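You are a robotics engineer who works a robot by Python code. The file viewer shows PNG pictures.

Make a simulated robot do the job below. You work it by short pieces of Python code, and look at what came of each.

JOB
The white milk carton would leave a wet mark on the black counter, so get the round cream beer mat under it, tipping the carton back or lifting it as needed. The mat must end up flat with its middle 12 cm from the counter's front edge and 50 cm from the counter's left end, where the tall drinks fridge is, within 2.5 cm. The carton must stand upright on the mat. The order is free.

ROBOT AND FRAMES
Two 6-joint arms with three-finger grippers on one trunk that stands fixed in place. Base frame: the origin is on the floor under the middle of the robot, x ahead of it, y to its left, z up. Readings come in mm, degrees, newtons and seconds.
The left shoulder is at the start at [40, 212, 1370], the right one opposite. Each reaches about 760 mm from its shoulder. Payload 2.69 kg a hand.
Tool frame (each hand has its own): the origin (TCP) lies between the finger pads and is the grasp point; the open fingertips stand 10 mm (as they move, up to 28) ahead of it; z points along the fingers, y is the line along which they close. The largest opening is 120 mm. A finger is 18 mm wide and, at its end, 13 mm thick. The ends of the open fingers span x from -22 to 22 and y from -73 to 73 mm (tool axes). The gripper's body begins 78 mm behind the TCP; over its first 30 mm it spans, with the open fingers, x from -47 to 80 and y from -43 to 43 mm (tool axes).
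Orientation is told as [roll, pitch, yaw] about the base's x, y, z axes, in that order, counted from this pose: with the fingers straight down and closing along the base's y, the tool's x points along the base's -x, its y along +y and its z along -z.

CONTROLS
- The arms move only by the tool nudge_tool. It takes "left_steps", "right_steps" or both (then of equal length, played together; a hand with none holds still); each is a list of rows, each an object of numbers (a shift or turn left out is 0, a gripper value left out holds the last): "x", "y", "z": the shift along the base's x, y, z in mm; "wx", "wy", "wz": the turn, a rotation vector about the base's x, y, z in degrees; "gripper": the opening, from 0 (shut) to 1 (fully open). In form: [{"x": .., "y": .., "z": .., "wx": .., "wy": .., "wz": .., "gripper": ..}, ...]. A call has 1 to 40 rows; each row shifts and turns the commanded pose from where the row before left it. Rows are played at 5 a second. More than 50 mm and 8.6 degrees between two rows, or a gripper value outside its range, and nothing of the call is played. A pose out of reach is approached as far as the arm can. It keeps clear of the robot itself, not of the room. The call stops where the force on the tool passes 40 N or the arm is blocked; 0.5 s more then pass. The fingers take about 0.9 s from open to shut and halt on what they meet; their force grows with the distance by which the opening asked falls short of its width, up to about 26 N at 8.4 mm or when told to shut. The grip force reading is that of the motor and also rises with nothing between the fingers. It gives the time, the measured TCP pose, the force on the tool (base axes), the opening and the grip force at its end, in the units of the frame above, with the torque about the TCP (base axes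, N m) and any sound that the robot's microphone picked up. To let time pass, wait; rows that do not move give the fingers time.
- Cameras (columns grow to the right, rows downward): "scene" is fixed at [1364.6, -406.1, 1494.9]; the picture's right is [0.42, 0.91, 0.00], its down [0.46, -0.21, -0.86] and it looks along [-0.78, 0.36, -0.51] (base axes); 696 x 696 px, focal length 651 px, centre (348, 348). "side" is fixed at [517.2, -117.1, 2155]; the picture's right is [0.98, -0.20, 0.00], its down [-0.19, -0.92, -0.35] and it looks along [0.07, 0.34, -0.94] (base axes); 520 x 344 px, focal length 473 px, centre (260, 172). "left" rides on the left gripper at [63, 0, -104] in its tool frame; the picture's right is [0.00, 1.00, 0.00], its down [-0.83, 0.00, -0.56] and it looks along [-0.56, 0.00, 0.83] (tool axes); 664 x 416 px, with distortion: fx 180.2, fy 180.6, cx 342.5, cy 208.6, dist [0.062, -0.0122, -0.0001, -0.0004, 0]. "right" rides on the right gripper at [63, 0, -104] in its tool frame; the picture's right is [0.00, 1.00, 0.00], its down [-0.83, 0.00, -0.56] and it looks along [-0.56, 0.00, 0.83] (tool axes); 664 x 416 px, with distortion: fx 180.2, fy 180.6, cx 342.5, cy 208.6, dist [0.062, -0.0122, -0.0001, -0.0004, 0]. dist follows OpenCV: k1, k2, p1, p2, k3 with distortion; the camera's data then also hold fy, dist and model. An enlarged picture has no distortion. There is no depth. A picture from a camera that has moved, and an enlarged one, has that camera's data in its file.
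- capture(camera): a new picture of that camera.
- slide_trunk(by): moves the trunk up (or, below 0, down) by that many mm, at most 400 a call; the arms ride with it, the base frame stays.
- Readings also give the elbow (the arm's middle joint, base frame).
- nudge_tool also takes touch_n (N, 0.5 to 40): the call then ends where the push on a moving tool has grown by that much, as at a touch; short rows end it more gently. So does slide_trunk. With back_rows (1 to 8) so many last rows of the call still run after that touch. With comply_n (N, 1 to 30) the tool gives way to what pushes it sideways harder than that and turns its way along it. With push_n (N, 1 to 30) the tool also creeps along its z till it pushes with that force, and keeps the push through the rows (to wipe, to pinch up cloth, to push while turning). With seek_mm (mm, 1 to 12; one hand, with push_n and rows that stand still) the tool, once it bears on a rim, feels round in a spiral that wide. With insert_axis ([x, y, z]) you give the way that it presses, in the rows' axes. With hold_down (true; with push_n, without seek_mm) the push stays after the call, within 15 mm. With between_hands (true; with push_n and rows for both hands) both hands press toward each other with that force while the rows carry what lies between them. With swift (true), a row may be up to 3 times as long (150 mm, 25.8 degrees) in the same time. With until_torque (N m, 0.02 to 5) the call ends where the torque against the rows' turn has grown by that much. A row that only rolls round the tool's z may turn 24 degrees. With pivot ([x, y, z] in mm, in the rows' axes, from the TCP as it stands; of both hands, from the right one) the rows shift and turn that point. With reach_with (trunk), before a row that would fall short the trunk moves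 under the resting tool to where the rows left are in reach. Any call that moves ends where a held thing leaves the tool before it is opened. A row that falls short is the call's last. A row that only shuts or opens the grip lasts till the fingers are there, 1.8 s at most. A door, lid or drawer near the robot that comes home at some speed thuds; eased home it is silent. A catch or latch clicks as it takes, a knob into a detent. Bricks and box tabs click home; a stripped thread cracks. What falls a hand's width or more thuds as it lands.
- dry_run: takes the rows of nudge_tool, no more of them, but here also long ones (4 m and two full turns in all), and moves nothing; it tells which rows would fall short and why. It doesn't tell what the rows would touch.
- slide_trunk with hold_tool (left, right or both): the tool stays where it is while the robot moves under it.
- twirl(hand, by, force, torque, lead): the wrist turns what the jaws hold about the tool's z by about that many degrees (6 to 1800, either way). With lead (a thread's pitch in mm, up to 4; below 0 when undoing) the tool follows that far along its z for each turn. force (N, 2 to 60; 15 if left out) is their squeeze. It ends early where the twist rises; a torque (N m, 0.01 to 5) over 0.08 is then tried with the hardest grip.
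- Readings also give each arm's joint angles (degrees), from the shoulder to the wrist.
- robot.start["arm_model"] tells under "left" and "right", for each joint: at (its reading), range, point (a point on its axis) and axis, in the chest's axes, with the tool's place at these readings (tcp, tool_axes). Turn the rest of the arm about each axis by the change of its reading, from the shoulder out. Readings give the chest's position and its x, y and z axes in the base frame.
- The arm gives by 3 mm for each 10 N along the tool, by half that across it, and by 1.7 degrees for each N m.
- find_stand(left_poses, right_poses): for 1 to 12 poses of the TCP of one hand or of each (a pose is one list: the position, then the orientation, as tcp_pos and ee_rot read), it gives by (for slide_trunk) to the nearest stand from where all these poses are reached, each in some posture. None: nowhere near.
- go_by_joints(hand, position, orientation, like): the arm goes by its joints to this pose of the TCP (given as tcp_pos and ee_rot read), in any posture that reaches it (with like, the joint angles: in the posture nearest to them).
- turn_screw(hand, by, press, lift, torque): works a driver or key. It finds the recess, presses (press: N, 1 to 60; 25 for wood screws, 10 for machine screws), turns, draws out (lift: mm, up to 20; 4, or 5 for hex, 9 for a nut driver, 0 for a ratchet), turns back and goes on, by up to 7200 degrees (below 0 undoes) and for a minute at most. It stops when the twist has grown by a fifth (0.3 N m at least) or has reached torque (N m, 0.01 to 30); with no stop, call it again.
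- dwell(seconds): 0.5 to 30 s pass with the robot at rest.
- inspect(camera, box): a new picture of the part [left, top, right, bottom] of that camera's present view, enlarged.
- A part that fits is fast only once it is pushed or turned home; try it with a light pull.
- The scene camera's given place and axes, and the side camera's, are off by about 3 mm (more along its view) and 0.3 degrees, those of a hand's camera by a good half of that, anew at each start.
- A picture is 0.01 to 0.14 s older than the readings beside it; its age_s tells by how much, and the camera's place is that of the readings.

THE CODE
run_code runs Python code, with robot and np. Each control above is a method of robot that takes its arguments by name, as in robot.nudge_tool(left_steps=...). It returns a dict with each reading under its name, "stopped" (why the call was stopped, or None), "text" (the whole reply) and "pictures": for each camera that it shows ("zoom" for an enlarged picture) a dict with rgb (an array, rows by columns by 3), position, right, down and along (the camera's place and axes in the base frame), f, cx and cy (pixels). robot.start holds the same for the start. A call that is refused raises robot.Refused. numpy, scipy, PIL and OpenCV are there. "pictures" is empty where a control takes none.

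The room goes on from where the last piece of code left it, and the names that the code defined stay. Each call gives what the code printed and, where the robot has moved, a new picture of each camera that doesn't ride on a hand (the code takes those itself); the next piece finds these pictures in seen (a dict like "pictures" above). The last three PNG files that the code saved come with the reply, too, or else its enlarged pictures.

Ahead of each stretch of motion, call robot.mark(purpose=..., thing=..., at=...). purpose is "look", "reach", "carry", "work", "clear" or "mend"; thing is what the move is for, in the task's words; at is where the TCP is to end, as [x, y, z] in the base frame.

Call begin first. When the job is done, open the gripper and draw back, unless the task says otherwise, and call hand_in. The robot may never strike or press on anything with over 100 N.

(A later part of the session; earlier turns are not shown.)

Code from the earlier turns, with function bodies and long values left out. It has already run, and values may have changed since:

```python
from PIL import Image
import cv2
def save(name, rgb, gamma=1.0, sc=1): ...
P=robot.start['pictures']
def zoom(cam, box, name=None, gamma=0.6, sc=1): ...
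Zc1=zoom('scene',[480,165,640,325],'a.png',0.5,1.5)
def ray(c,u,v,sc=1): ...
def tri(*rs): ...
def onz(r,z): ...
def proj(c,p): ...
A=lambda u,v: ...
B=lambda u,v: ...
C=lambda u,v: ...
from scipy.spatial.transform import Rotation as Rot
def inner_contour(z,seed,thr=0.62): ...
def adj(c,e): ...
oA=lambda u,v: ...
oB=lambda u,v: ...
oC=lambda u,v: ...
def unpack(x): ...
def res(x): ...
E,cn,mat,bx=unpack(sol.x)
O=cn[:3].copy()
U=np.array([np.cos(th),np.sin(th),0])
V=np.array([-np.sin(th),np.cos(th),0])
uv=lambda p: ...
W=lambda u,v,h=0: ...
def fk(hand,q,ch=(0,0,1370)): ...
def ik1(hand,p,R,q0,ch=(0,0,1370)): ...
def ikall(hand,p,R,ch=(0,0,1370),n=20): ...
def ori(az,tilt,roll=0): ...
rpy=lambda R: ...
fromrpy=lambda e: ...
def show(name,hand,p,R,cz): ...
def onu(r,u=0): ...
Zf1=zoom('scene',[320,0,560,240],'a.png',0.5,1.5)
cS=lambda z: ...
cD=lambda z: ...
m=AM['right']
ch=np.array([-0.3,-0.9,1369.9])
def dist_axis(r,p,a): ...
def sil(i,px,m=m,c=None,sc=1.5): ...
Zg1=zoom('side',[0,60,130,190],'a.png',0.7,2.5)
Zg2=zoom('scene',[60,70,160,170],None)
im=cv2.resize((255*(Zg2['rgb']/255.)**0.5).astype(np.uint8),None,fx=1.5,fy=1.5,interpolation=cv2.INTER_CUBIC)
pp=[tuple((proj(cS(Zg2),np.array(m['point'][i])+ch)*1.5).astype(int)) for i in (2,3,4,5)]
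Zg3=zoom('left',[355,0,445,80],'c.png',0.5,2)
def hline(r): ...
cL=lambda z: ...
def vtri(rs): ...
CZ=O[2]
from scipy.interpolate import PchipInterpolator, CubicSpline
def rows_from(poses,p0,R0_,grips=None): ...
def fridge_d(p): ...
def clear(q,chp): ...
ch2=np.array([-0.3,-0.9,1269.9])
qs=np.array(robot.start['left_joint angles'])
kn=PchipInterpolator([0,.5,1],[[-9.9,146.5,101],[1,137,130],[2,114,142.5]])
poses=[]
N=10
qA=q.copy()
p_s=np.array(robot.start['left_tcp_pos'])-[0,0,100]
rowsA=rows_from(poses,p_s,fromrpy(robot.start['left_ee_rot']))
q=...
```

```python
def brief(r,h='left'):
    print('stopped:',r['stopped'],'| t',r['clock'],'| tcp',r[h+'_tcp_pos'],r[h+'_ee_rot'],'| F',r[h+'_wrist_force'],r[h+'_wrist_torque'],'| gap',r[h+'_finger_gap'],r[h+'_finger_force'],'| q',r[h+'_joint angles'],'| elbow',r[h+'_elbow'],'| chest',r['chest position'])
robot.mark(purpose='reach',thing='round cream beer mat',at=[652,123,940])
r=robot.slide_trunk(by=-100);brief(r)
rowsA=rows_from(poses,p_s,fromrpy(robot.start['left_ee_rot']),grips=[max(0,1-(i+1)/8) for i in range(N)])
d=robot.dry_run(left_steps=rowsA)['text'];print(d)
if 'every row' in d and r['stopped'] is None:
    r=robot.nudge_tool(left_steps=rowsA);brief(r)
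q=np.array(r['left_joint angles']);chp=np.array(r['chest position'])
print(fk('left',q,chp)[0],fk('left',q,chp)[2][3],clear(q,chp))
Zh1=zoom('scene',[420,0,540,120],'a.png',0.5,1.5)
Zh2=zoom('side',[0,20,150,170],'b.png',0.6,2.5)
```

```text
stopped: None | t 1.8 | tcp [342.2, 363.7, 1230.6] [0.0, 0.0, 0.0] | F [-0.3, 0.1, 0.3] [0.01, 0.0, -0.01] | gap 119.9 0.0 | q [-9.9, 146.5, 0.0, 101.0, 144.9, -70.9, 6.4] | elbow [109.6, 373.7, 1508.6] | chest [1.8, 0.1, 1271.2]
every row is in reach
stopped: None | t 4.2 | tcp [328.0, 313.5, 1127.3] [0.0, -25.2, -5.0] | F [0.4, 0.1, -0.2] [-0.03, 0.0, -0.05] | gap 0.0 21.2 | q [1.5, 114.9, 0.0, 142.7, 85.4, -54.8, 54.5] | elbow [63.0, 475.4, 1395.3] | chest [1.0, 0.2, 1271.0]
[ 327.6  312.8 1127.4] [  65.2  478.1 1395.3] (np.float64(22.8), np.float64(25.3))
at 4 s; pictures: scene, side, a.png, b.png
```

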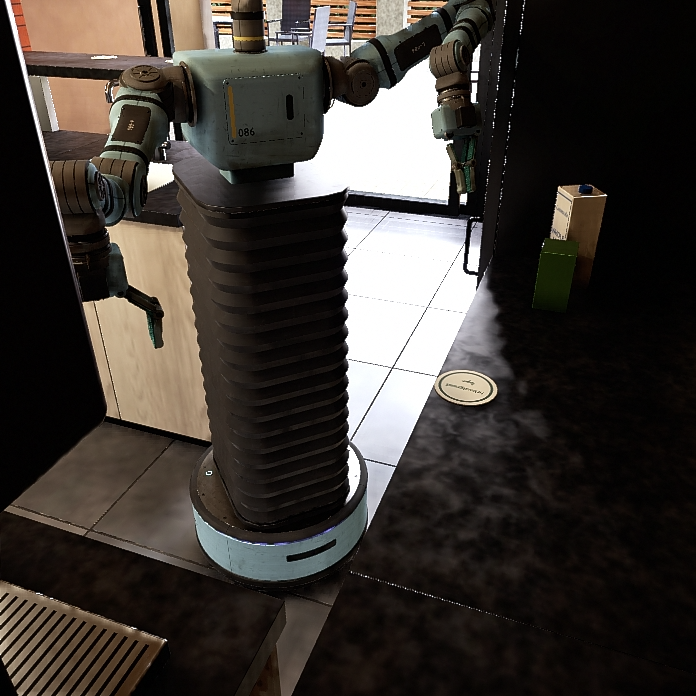

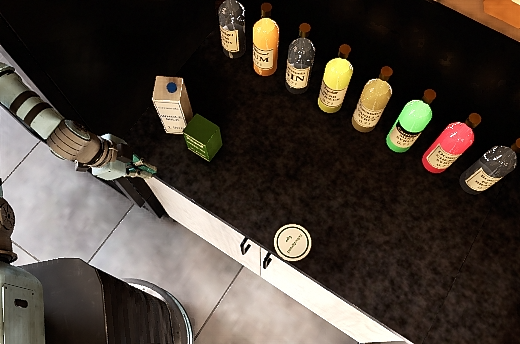

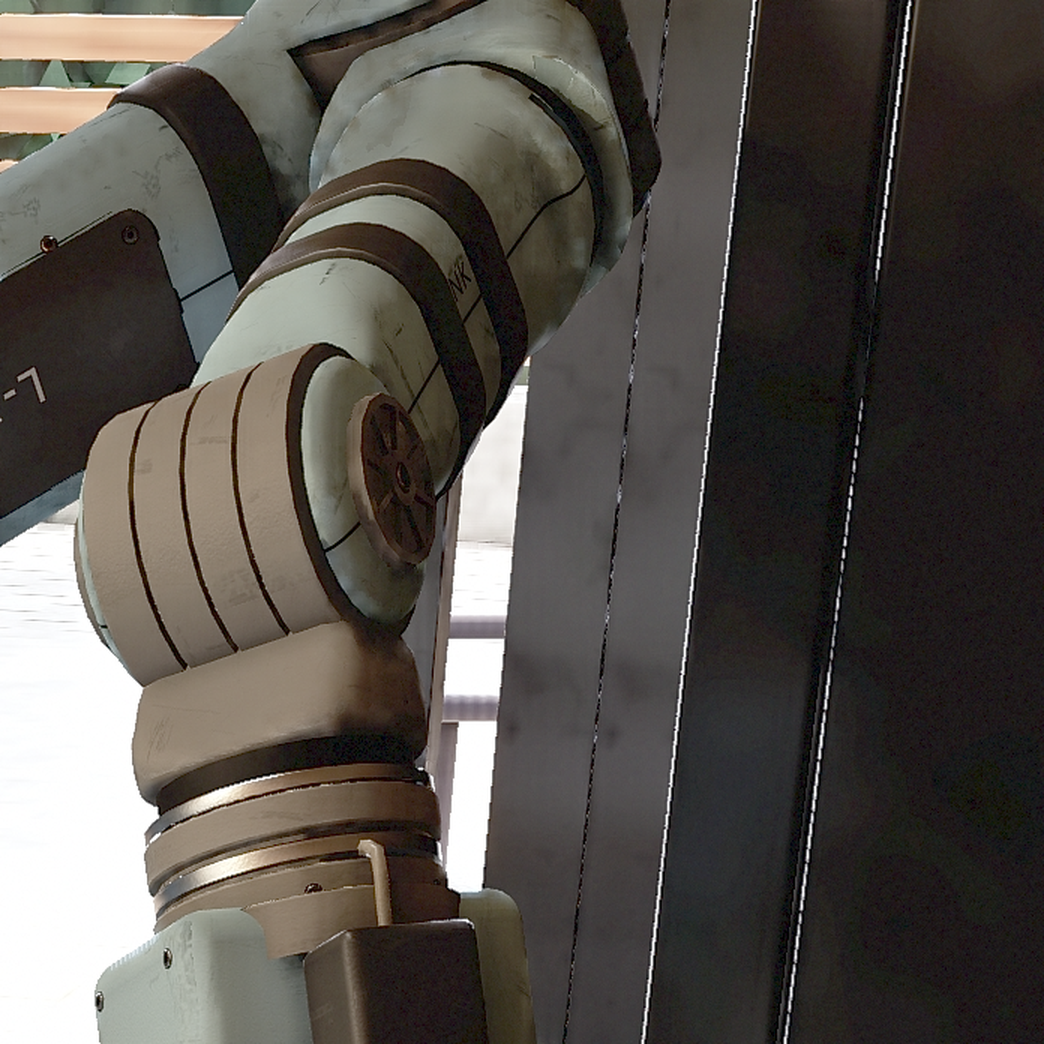

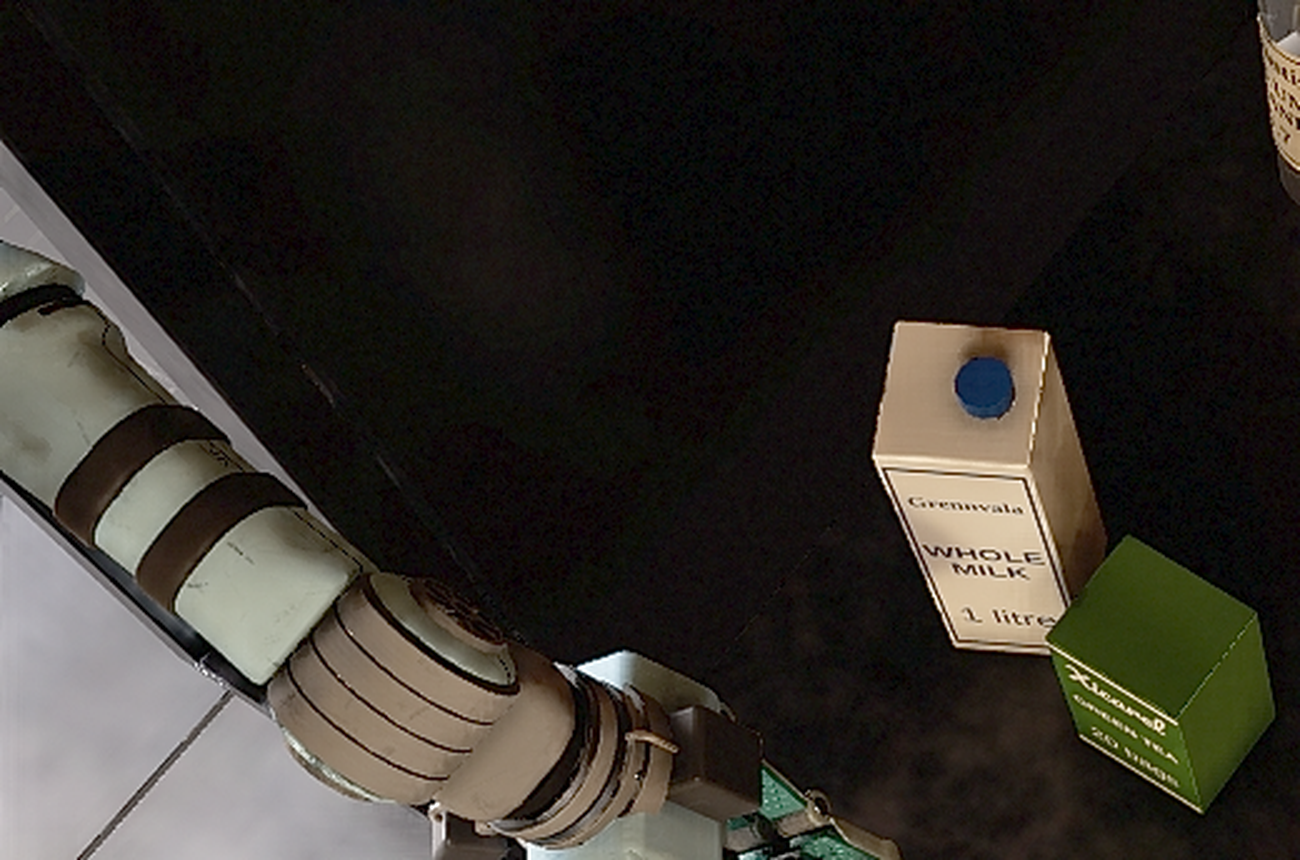

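```python
rA=r;qA=np.array(r['left_joint angles']);chp=np.array(r['chest position'])
_,_,pts=fk('left',qA,chp);el,j5,wr=pts[3],pts[4],pts[5];f=(wr-j5)/np.linalg.norm(wr-j5)
ax=np.cross(el-pts[1],f);ax/=np.linalg.norm(ax);n=np.cross(ax,f)
c=cS(Zh1)
im=cv2.resize((255*(Zh1['rgb']/255.)**0.5).astype(np.uint8),None,fx=1.5,fy=1.5,interpolation=cv2.INTER_CUBIC)
def poly(im,c,P3,col,sc=1.5):
    cv2.polylines(im,[np.array([proj(c,p)*sc for p in P3]).round().astype(np.int32)],False,col,1)
T=np.linspace(0,6.283,60)
for s in(-1,1): poly(im,c,[el+s*32*ax+44*(np.cos(t)*f+np.sin(t)*n) for t in T],(255,0,0))
for s,rr in[(-16,33),(0,31)]: poly(im,c,[j5+f*s+rr*(np.cos(t)*ax+np.sin(t)*n) for t in T],(255,255,0))
poly(im,c,[W(-56,-39,h) for h in (100,600)],(0,255,0));poly(im,c,[el,j5,wr],(0,255,255))
Image.fromarray(im).save('a.png')
c2=cD(Zh2)
im=cv2.resize((255*(Zh2['rgb']/255.)**0.5).astype(np.uint8),None,fx=2.5,fy=2.5,interpolation=cv2.INTER_CUBIC)
for s,rr in[(-16,33),(0,31)]: poly(im,c2,[j5+f*s+rr*(np.cos(t)*ax+np.sin(t)*n) for t in T],(255,255,0),2.5)
poly(im,c2,[W(-56,-39,h) for h in (100,600)],(0,255,0),2.5);poly(im,c2,[el,j5,wr],(0,255,255),2.5)
Image.fromarray(im).save('b.png')
Zh3=zoom('side',[0,45,70,105],'c.png',0.6,2.5)
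```

```text
at 4 s; pictures: a.png, b.png, c.png
```

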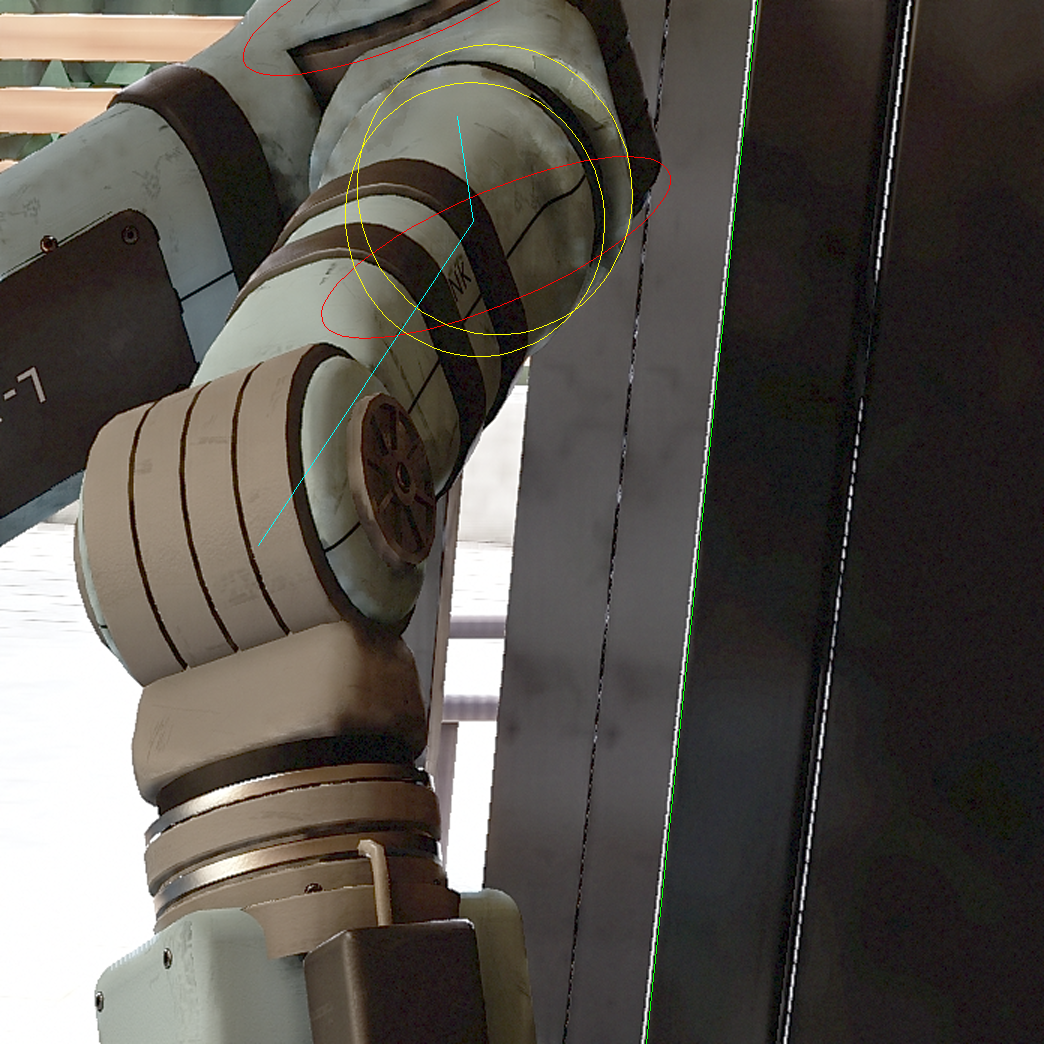

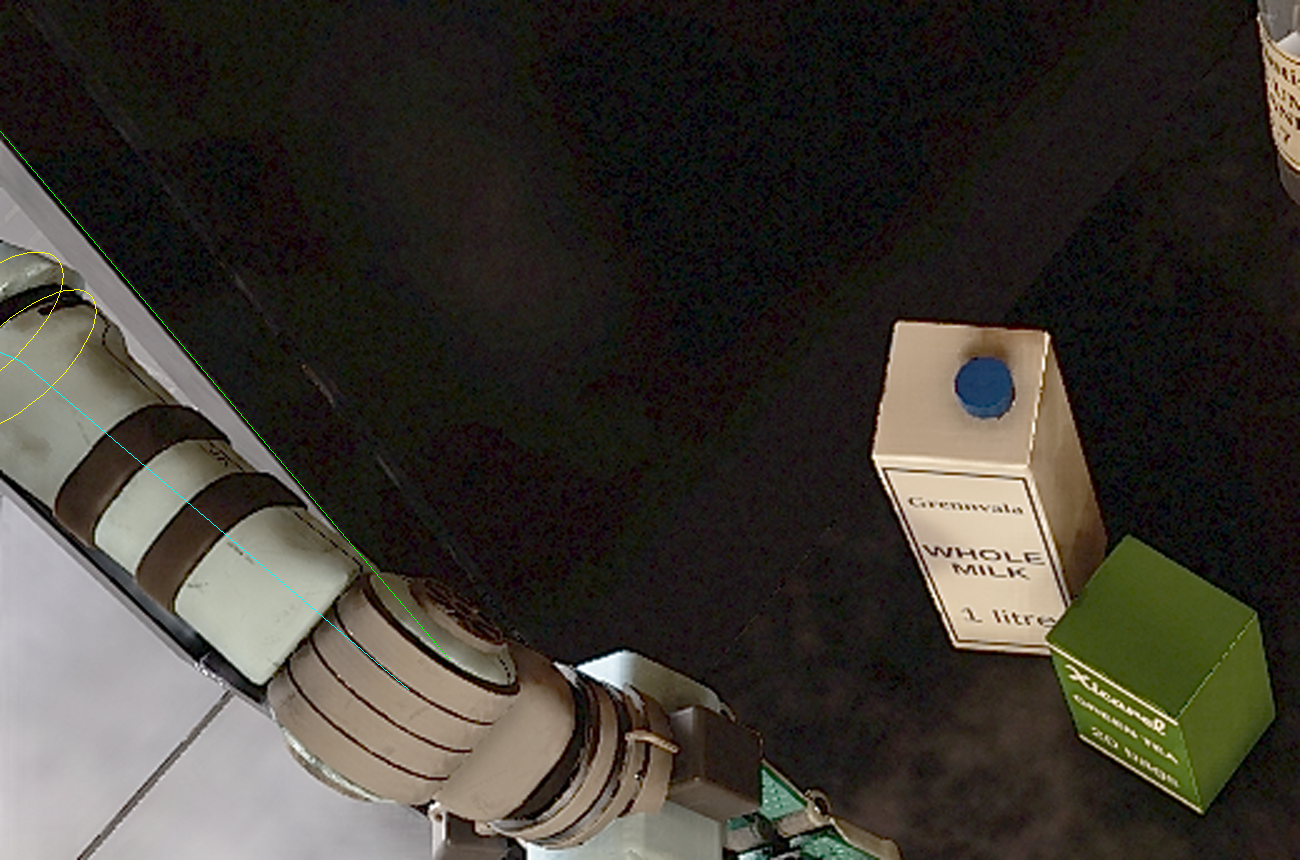

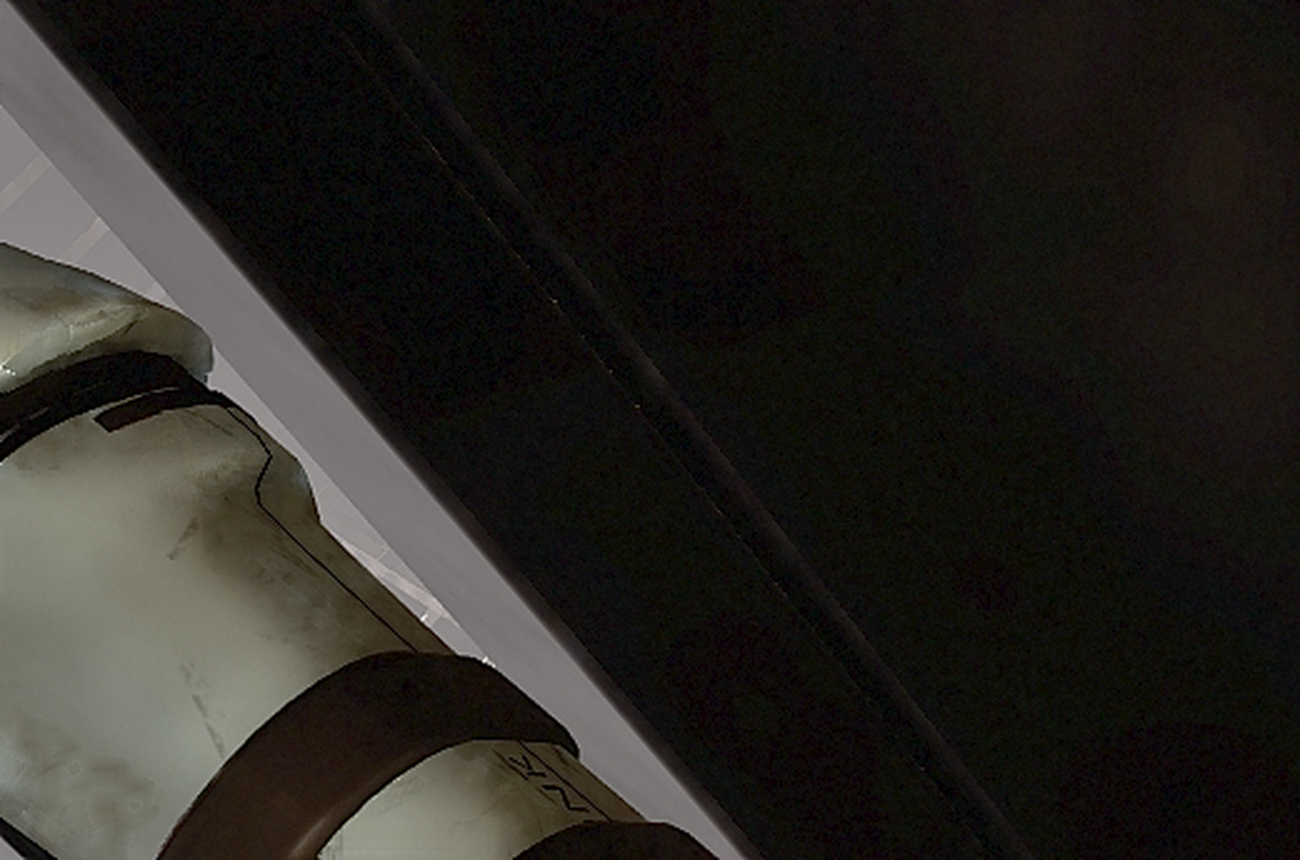

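```python
def clear2(q,chp):
    _,_,pts=fk('left',q,chp);el,j5,wr=pts[3],pts[4],pts[5]
    return min(min(fridge_d(el+(j5-el)*s)-35 for s in np.linspace(0,1,15)), clear(q,chp)[0]+1.5)
for J1 in (8,4,0,-4,-8,-14):
  for J2 in (50,):
    qq=qA.copy();qq[[0,1,3]]=[J1,J2,143.4]
    cl=[clear2(qA+(qq-qA)*s,chp) for s in np.linspace(0,1,25)]
    print(J1,J2,round(min(cl),1),np.argmin(cl))
qq=qA.copy();qq[[0,1,3]]=[-3,50,143.4];w=fk('left',qq,chp)[2][5];RB=ori(-5,38);pB=w+220.4*RB[:,2]
qq[4:]=[35,-85,35];qB,e_=ik1('left',pB,RB,qq,chp);print(pB,uv(pB),rpy(RB),qB,e_)
print(robot.find_stand(left_poses=[list(map(float,np.r_[pB,rpy(RB)]))])['text'])
```

```text
8 50 5.5 10
4 50 5.6 10
0 50 5.7 9
-4 50 5.6 9
-8 50 5.6 9
-14 50 5.5 8
[ 364.1  290.7 1011.7] [250.6 -35.3] [ -0. -38.  -5.] [ -3.   50.    0.  143.4  37.8 -88.1  34. ] 1.1600063552515883e-12
by: 0.0
at 4 s; pictures: scene, side
```

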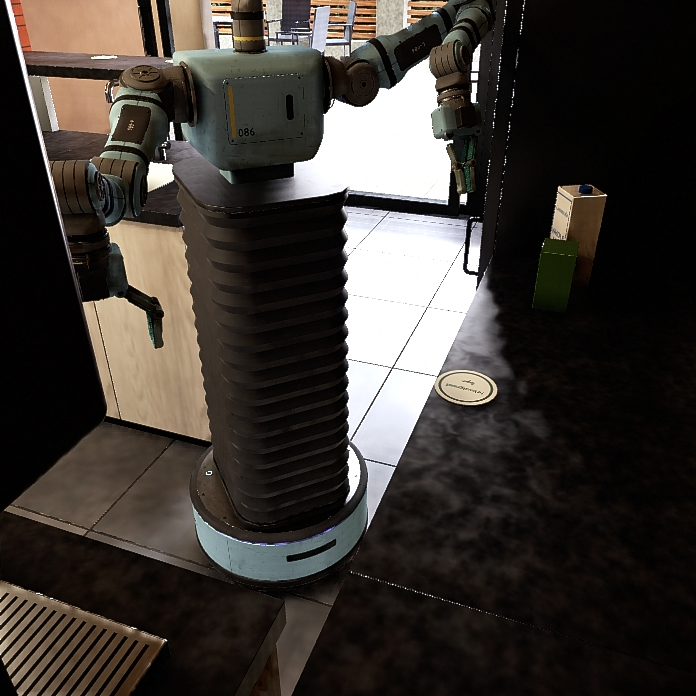

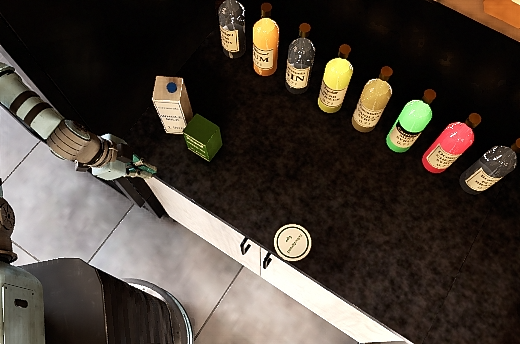

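```python
robot.mark(purpose='reach',thing='round cream beer mat',at=[652,123,940])
try:
    r=robot.go_by_joints(hand='left',position=[float(v) for v in pB],orientation=[float(v) for v in rpy(RB)],like=[float(v) for v in qB])
    print(r['text'])
except robot.Refused as ex:
    print('refused',ex)
```

```text
clock: 6.2
left_tcp_pos: [365.5, 290.5, 1011.5]
left_ee_rot: [0.0, -38.2, -5.0]
left_wrist_force: [0.3, 0.6, 0.0]
left_wrist_torque: [0.01, 0.0, 0.01]
left_finger_gap: 0.0
left_finger_force: 21.1
left_joint angles: [-2.9, 50.2, 0.0, 143.2, 38.0, -87.7, 33.9]
left_elbow: [59.3, 436.6, 1079.7]
right_tcp_pos: [520.3, -387.3, 1037.2]
right_ee_rot: [0.0, 0.1, 0.0]
right_wrist_force: [0.0, -0.7, -0.3]
right_wrist_torque: [-0.02, 0.01, -0.02]
right_finger_gap: 120.0
right_finger_force: 0.1
right_joint angles: [66.5, 21.5, 0.0, 46.0, 9.2, -113.7, -16.1]
right_elbow: [301.5, -320.1, 1184.9]
trunk travel left (down, up): [-397.0, 100.0]
chest position: [-0.6, -0.6, 1270.4]
chest axes: [[1.0, 0.0, -0.0001], [0.0, 1.0, -0.0001], [0.0001, 0.0001, 1.0]]
at 6 s; pictures: scene, side
```

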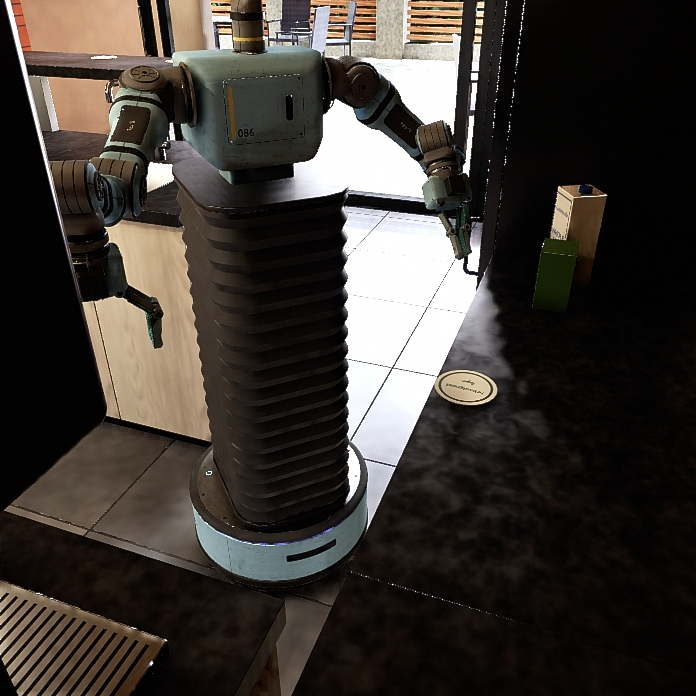

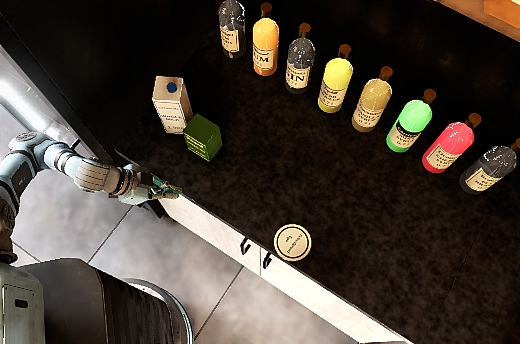

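```python
rB=r
def toolpt(r,p,h='left'): return np.array(r[h+'_tcp_pos'])+fromrpy(r[h+'_ee_rot'])@np.array(p,float)
def zoom_at(cam,p,half,name,gamma=0.5,marks=(),sc=None):
    c=adj(P[cam],E[cam]);u,v=proj(c,p);Wd,Ht=P[cam]['rgb'].shape[1],P[cam]['rgb'].shape[0]
    z=zoom(cam,[int(max(0,u-half)),int(max(0,v-half)),int(min(Wd,u+half)),int(min(Ht,v+half))])
    sc=sc or (1.5 if cam=='scene' else 2.5)
    im=cv2.resize((255*(z['rgb']/255.)**gamma).astype(np.uint8),None,fx=sc,fy=sc,interpolation=cv2.INTER_CUBIC)
    z=adj(z,E[cam])
    for mk in marks: cv2.circle(im,tuple((proj(z,mk)*sc).round().astype(int)),4,(255,0,0),1)
    Image.fromarray(im).save(name);return z
mk=[toolpt(r,p) for p in[(0,0,0),(22,0,28),(-22,0,28),(80,0,-78),(63,0,-104)]]
z1=zoom_at('scene',toolpt(r,(0,0,-40)),50,'a.png',marks=mk);z2=zoom_at('side',toolpt(r,(0,0,-40)),30,'b.png',marks=mk)
L1=robot.capture(camera='left')['pictures']['left'];save('c.png',L1['rgb'],0.6,2)
```

```text
at 6 s; pictures: a.png, b.png, c.png
```

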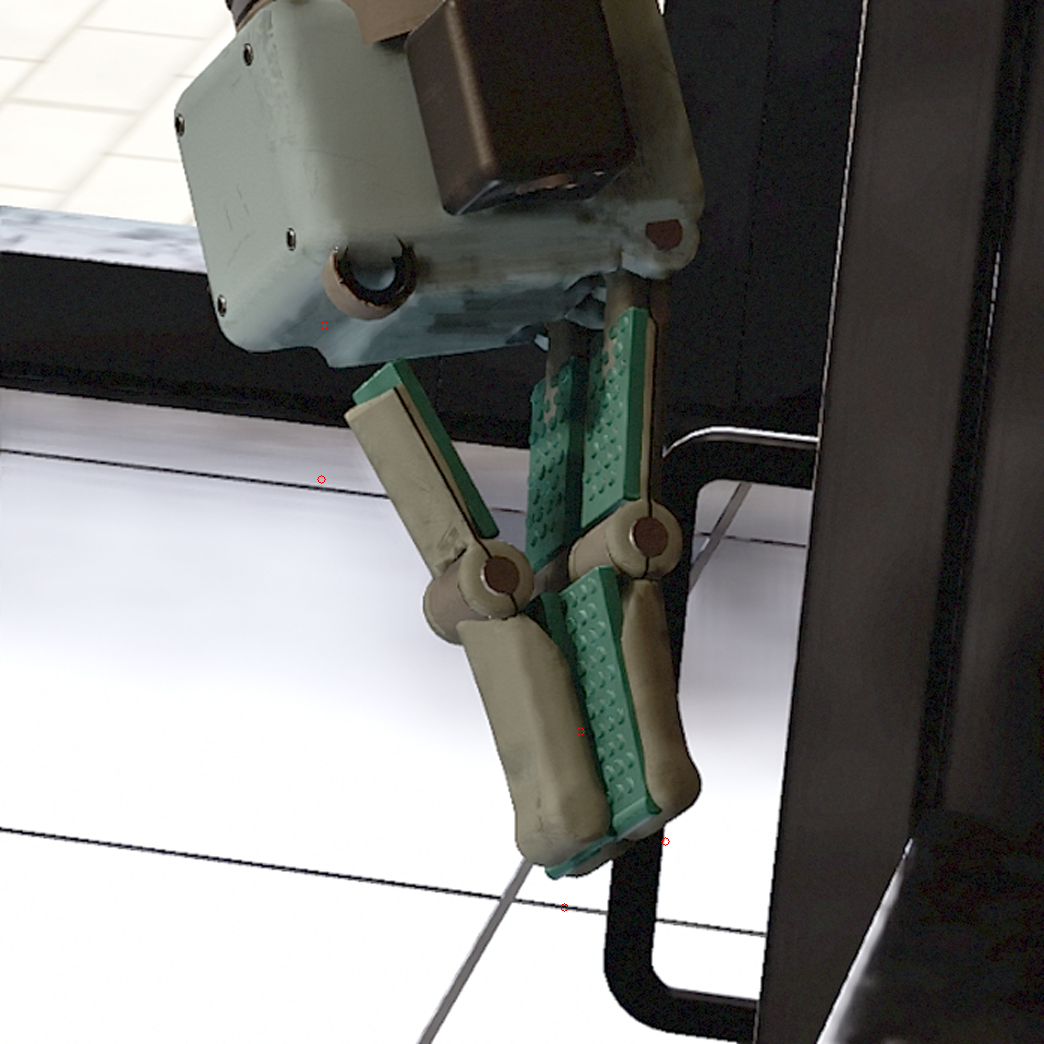

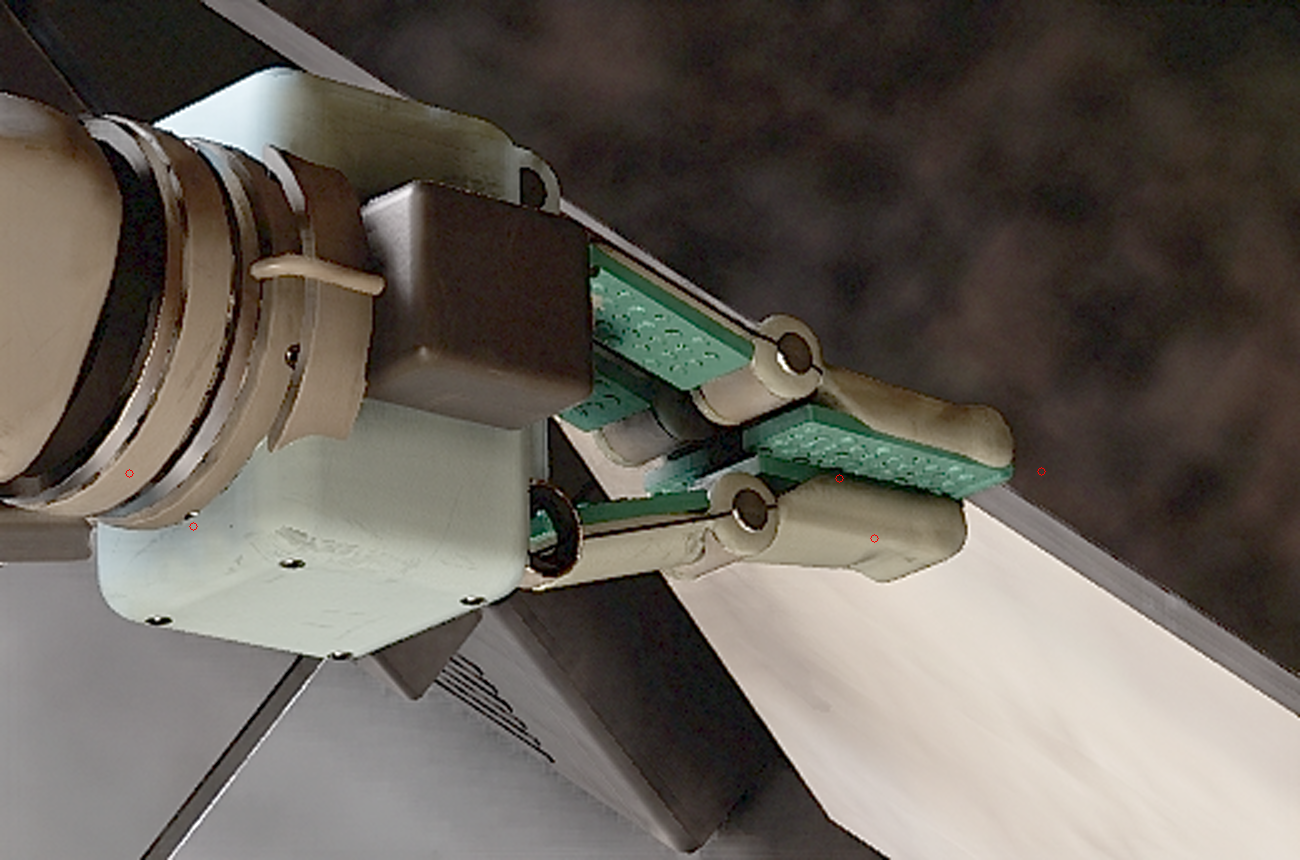

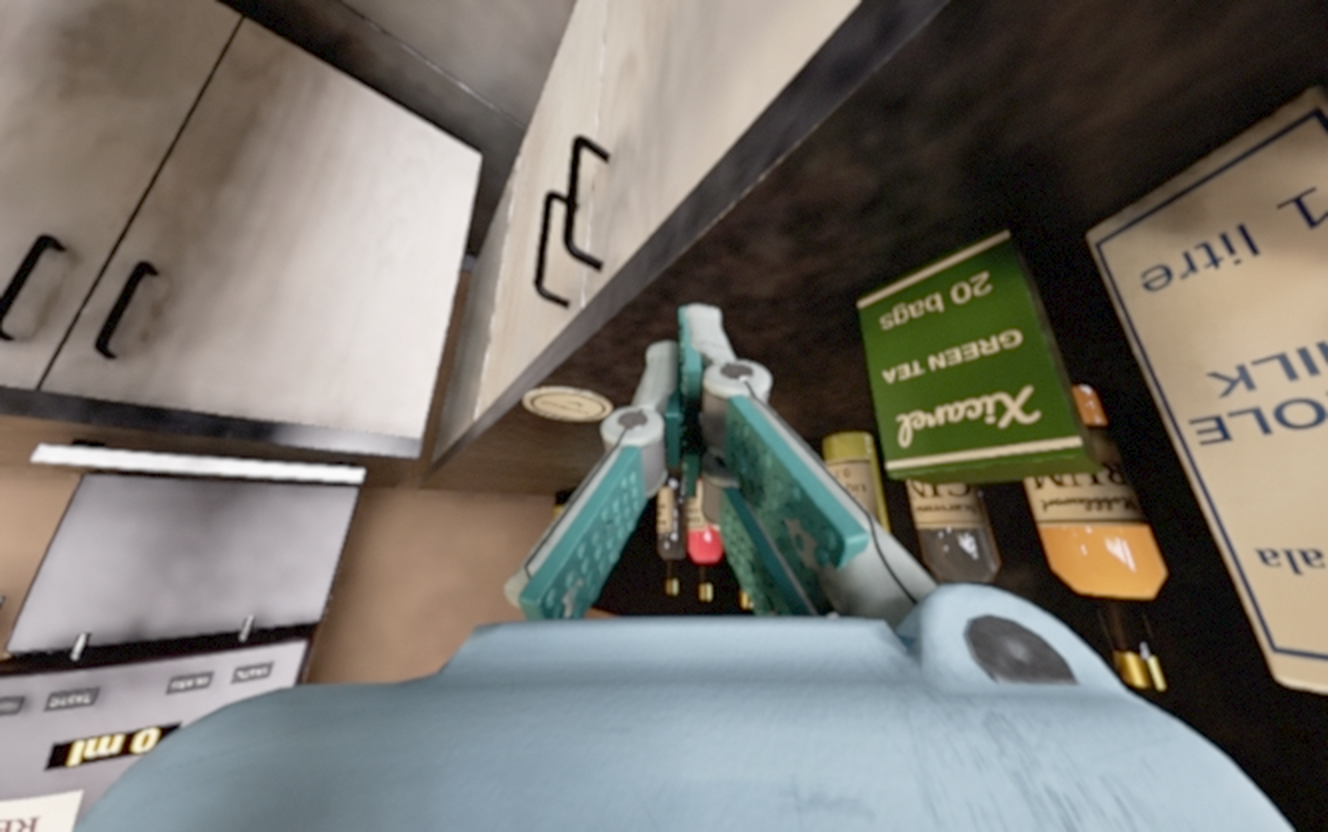

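```python
def cur(r,h='left'): return np.array(r[h+'_tcp_pos'],float),fromrpy(r[h+'_ee_rot'])
def path(wps,step=38,astep=7,ease=(True,True),n=None):
    ps=np.array([w[0] for w in wps]);Rs=Rot.from_matrix([w[1] for w in wps])
    seg=[max(np.linalg.norm(ps[i+1]-ps[i])/step,np.degrees((Rs[i+1]*Rs[i].inv()).magnitude())/astep,1e-3) for i in range(len(ps)-1)]
    s=np.r_[0,np.cumsum(seg)];sp=PchipInterpolator(s,ps);rv=PchipInterpolator(s,(Rs*Rs[0].inv()).as_rotvec())
    n=n or int(np.ceil(s[-1]+1.2*sum(ease)))
    w=np.ones(n)
    for k,a in enumerate((.3,.65,.9)):
        if k<n:
            if ease[0]: w[k]=min(w[k],a)
            if ease[1]: w[-1-k]=min(w[-1-k],a)
    t=np.cumsum(w)/w.sum()*s[-1]
    return [(sp(x),(Rot.from_rotvec(rv(x))*Rs[0]).as_matrix()) for x in t]
def check(poses,r):
    q=np.array(r['left_joint angles']);c_=np.array(r['chest position'])
    for p,R in poses:
        q,e_=ik1('left',p,R,q,c_);el=fk('left',q,c_)[2][3];print(p,uv(p),q,round(e_,1),'fridge',round(clear2(q,c_)),'elbow',el.round())
Rm=Rot.from_euler('x',10,degrees=True).as_matrix()@ori(-3,36)
tip=np.array([22,1,23.])
print([ (Rm@np.array(p))[2].round(1) for p in [(22,0,23),(22,13,23),(9,-13,23),(80,-15,-78),(43,-43,-78)]])
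pm=np.array([mat[0],mat[1]+6,CZ+2.7])-Rm@tip
p0,R0c=cur(r)
poses=path([(p0,R0c),(np.array([600,140,975.]),Rm),(pm+[0,0,10],Rm)])
check(poses,r)
rows=rows_from(poses,p0,R0c)
d=robot.dry_run(left_steps=rows)['text'];print(d)
if 'every row' in d:
    robot.mark(purpose='reach',thing='round cream beer mat',at=[float(v) for v in pm])
    r=robot.nudge_tool(left_steps=rows);brief(r)
    mk=[toolpt(r,tip),np.array([mat[0],mat[1],CZ+2.7])]
    z1=zoom_at('scene',mk[1],55,'a.png',marks=mk)
    L2=robot.capture(camera='left')['pictures']['left'];save('c.png',L2['rgb'],0.7,2);r2=r
```

```text
[np.float64(-31.0), np.float64(-28.8), np.float64(-25.8), np.float64(14.2), np.float64(30.5)]
[ 374.3  282.5 1011.4] [263.6 -33.9] [  1.9  41.2   0.  141.9  34.5 -95.4  27.5] 0.0 fridge 69 elbow [  74.  405. 1051.]
[ 393.3  265.7 1010.8] [288.9 -32.3] [   8.4   26.8    0.   139.2   25.2 -105.4   16.1] 0.0 fridge 117 elbow [ 105.  343. 1016.]
[ 419.9  244.  1009. ] [323.  -28.9] [  14.1   12.     0.   134.    11.1 -110.1    2.9] 0.0 fridge 193 elbow [136. 272. 999.]
[ 449.6  221.8 1005.8] [359.8 -23.7] [  18.5    0.6    0.   126.8   -1.7 -108.4   -6.8] 0.0 fridge 255 elbow [ 158.  215. 1001.]
[ 479.5  201.6 1001.4] [395.2 -16.8] [  22.2   -6.7    0.   118.4  -10.4 -103.5  -11.3] 0.0 fridge 292 elbow [ 175.  177. 1011.]
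[509.7 183.3 996. ] [429.5  -8.5] [ 26.  -11.1   0.  109.  -15.8 -97.9 -11.9] 0.0 fridge 312 elbow [ 190.  155. 1024.]
[539.9 167.  989.6] [462.5   1.3] [ 30.2 -13.4   0.   98.7 -19.  -92.2 -10.2] 0.0 fridge 324 elbow [ 207.  143. 1038.]
[570.4 152.4 982.5] [494.3  12.4] [ 35.1 -14.4   0.   87.3 -20.6 -86.3  -7.2] 0.0 fridge 330 elbow [ 225.  139. 1054.]
[600.9 139.6 974.7] [525.  25.] [ 40.7 -14.5   0.   74.3 -21.1 -79.8  -3.2] 0.0 fridge 334 elbow [ 245.  138. 1073.]
[628.7 130.1 962.9] [551.4  37.8] [ 46.8 -13.9   0.   59.6 -21.1 -72.    1.2] 0.0 fridge 336 elbow [ 265.  141. 1096.]
[649.  124.4 951.4] [569.7  48.1] [ 52.9 -13.3   0.   44.9 -21.3 -64.1   5.4] 0.0 fridge 338 elbow [ 283.  144. 1120.]
[658.3 122.1 946. ] [578.1  53. ] [ 57.  -13.    0.   35.3 -21.7 -59.    8.1] 0.0 fridge 340 elbow [ 294.  145. 1138.]
every row is in reach
stopped: None | t 8.2 | tcp [532.5, 168.1, 991.1] [11.0, -34.7, -9.8] | F [-0.2, 0.9, -0.2] [-0.02, -0.02, 0.0] | gap 0.0 21.5 | q [29.3, -13.4, 0.0, 101.1, -18.8, -93.9, -11.0] | elbow [201.8, 145.7, 1035.2] | chest [-1.0, -0.6, 1270.3]
at 8 s; pictures: scene, side, a.png, c.png
```

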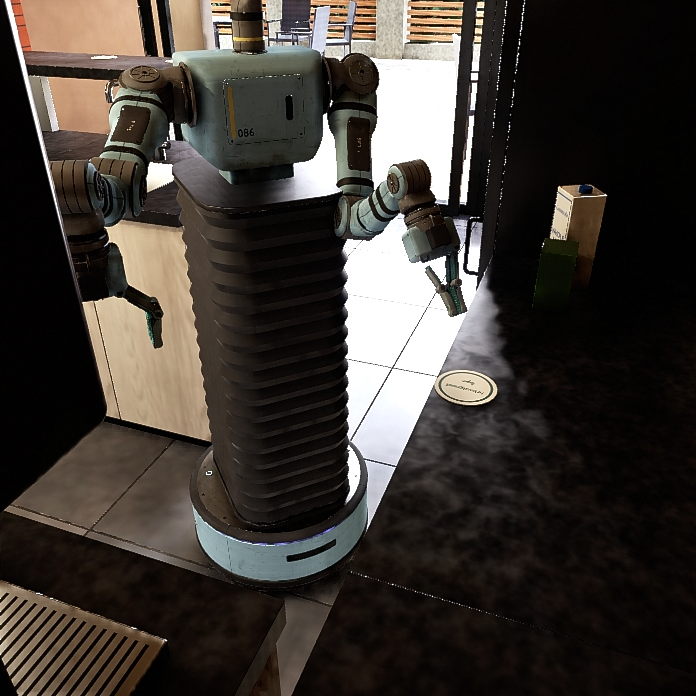

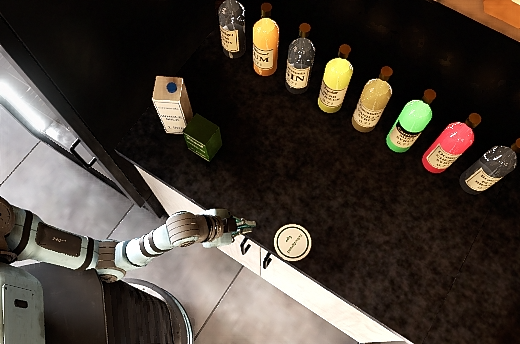

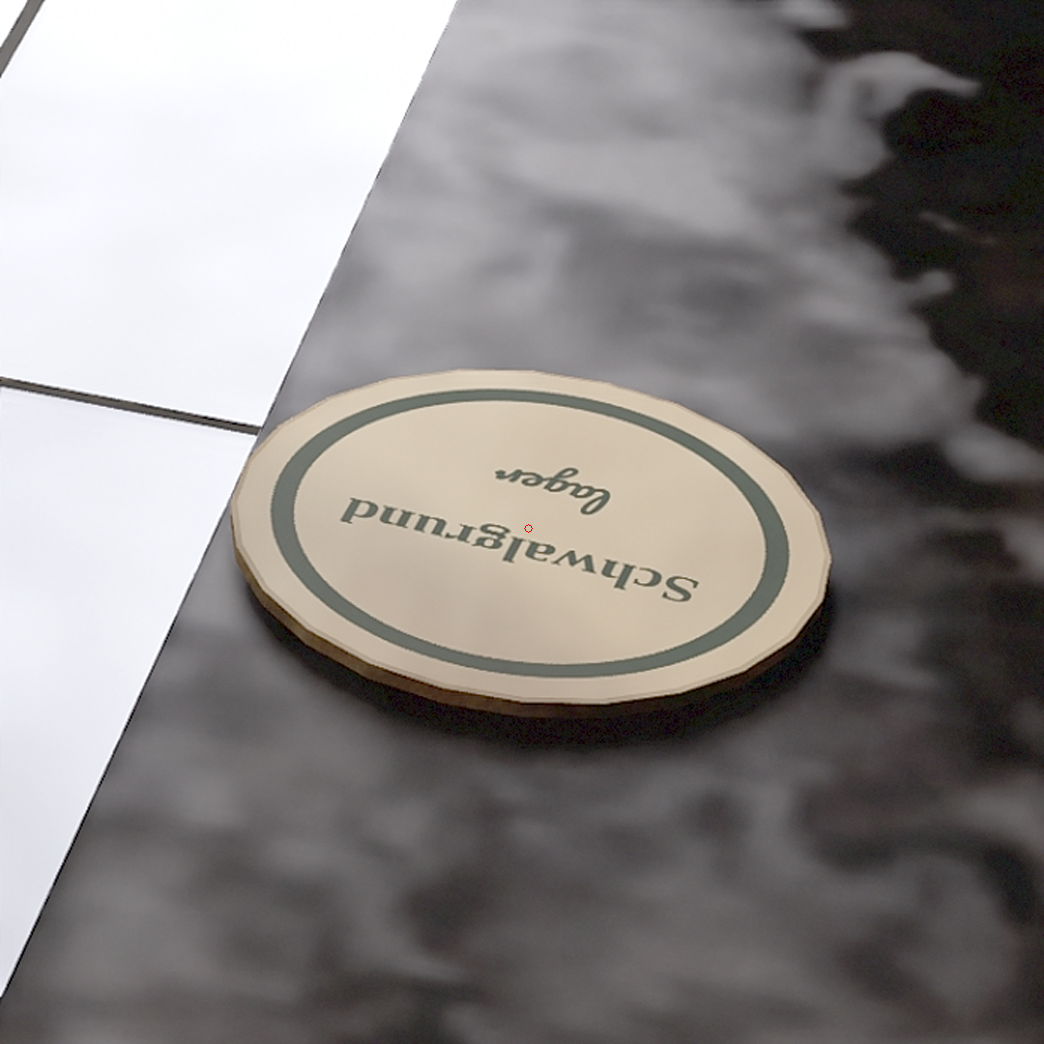

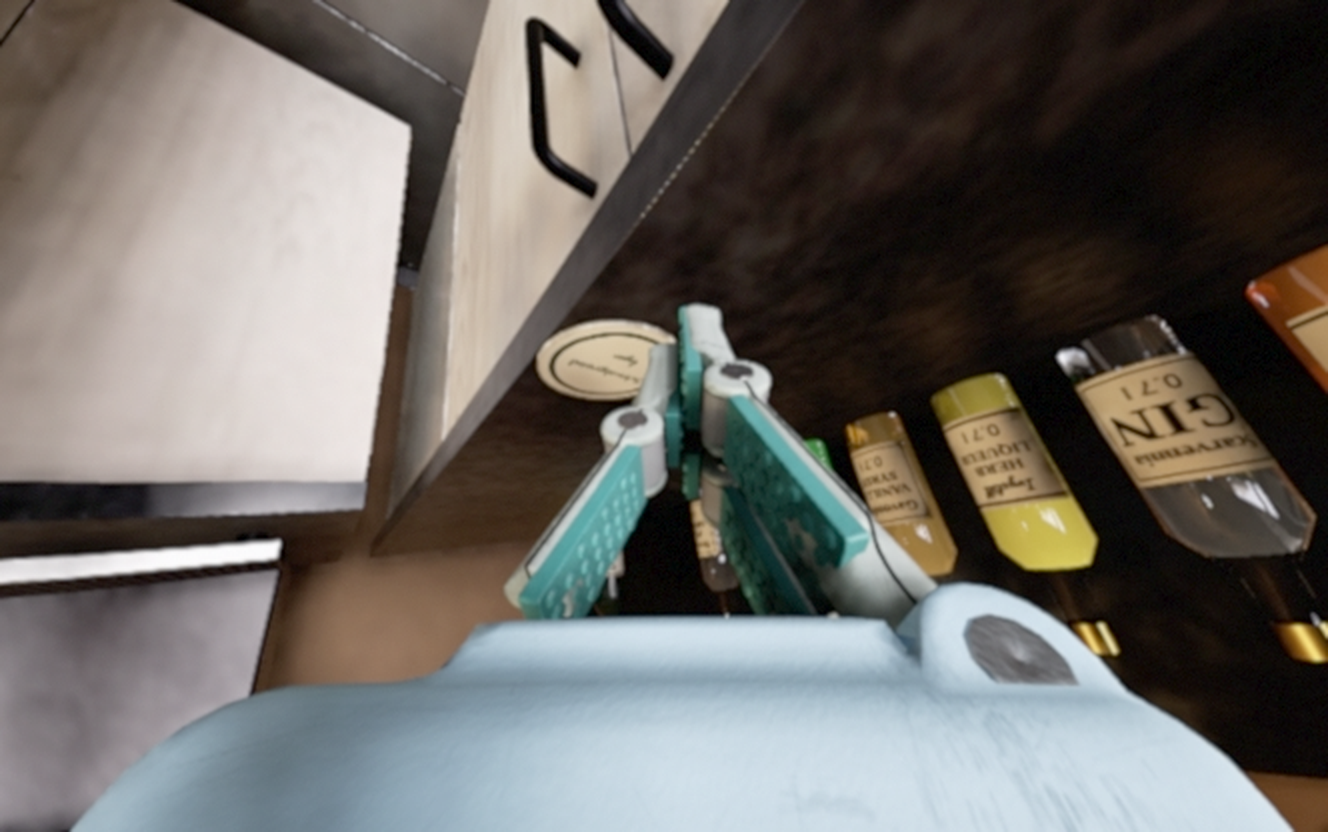

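```python
print(r['text'])
z1=zoom_at('scene',r['left_elbow'],60,'a.png');z2=zoom_at('side',np.array(r['left_elbow']),70,'b.png')
```

```text
clock: 8.2
left_tcp_pos: [532.5, 168.1, 991.1]
left_ee_rot: [11.0, -34.7, -9.8]
left_wrist_force: [-0.2, 0.9, -0.2]
left_wrist_torque: [-0.02, -0.02, 0.0]
left_finger_gap: 0.0
left_finger_force: 21.5
left_joint angles: [29.3, -13.4, 0.0, 101.1, -18.8, -93.9, -11.0]
left_elbow: [201.8, 145.7, 1035.2]
left hand out of reach, approached as far as the arm can: row 7 (row 7: the arm would meet the robot's body; short by 7.0 mm and 0.0 degrees)
right_tcp_pos: [520.0, -387.3, 1037.4]
right_ee_rot: [0.0, 0.1, 0.0]
right_wrist_force: [-0.4, 0.1, -0.2]
right_wrist_torque: [0.01, -0.04, 0.02]
right_finger_gap: 120.0
right_finger_force: 0.0
right_joint angles: [66.5, 21.5, 0.0, 46.0, 9.2, -113.7, -16.1]
right_elbow: [301.5, -320.1, 1184.9]
left joints allow a turn about the tool's z of: [160.0, -180.0]
trunk travel left (down, up): [-397.0, 100.0]
chest position: [-1.0, -0.6, 1270.3]
chest axes: [[1.0, 0.0, 0.0002], [0.0, 1.0, -0.0001], [-0.0002, 0.0001, 1.0]]
at 8 s; pictures: a.png, b.png
```

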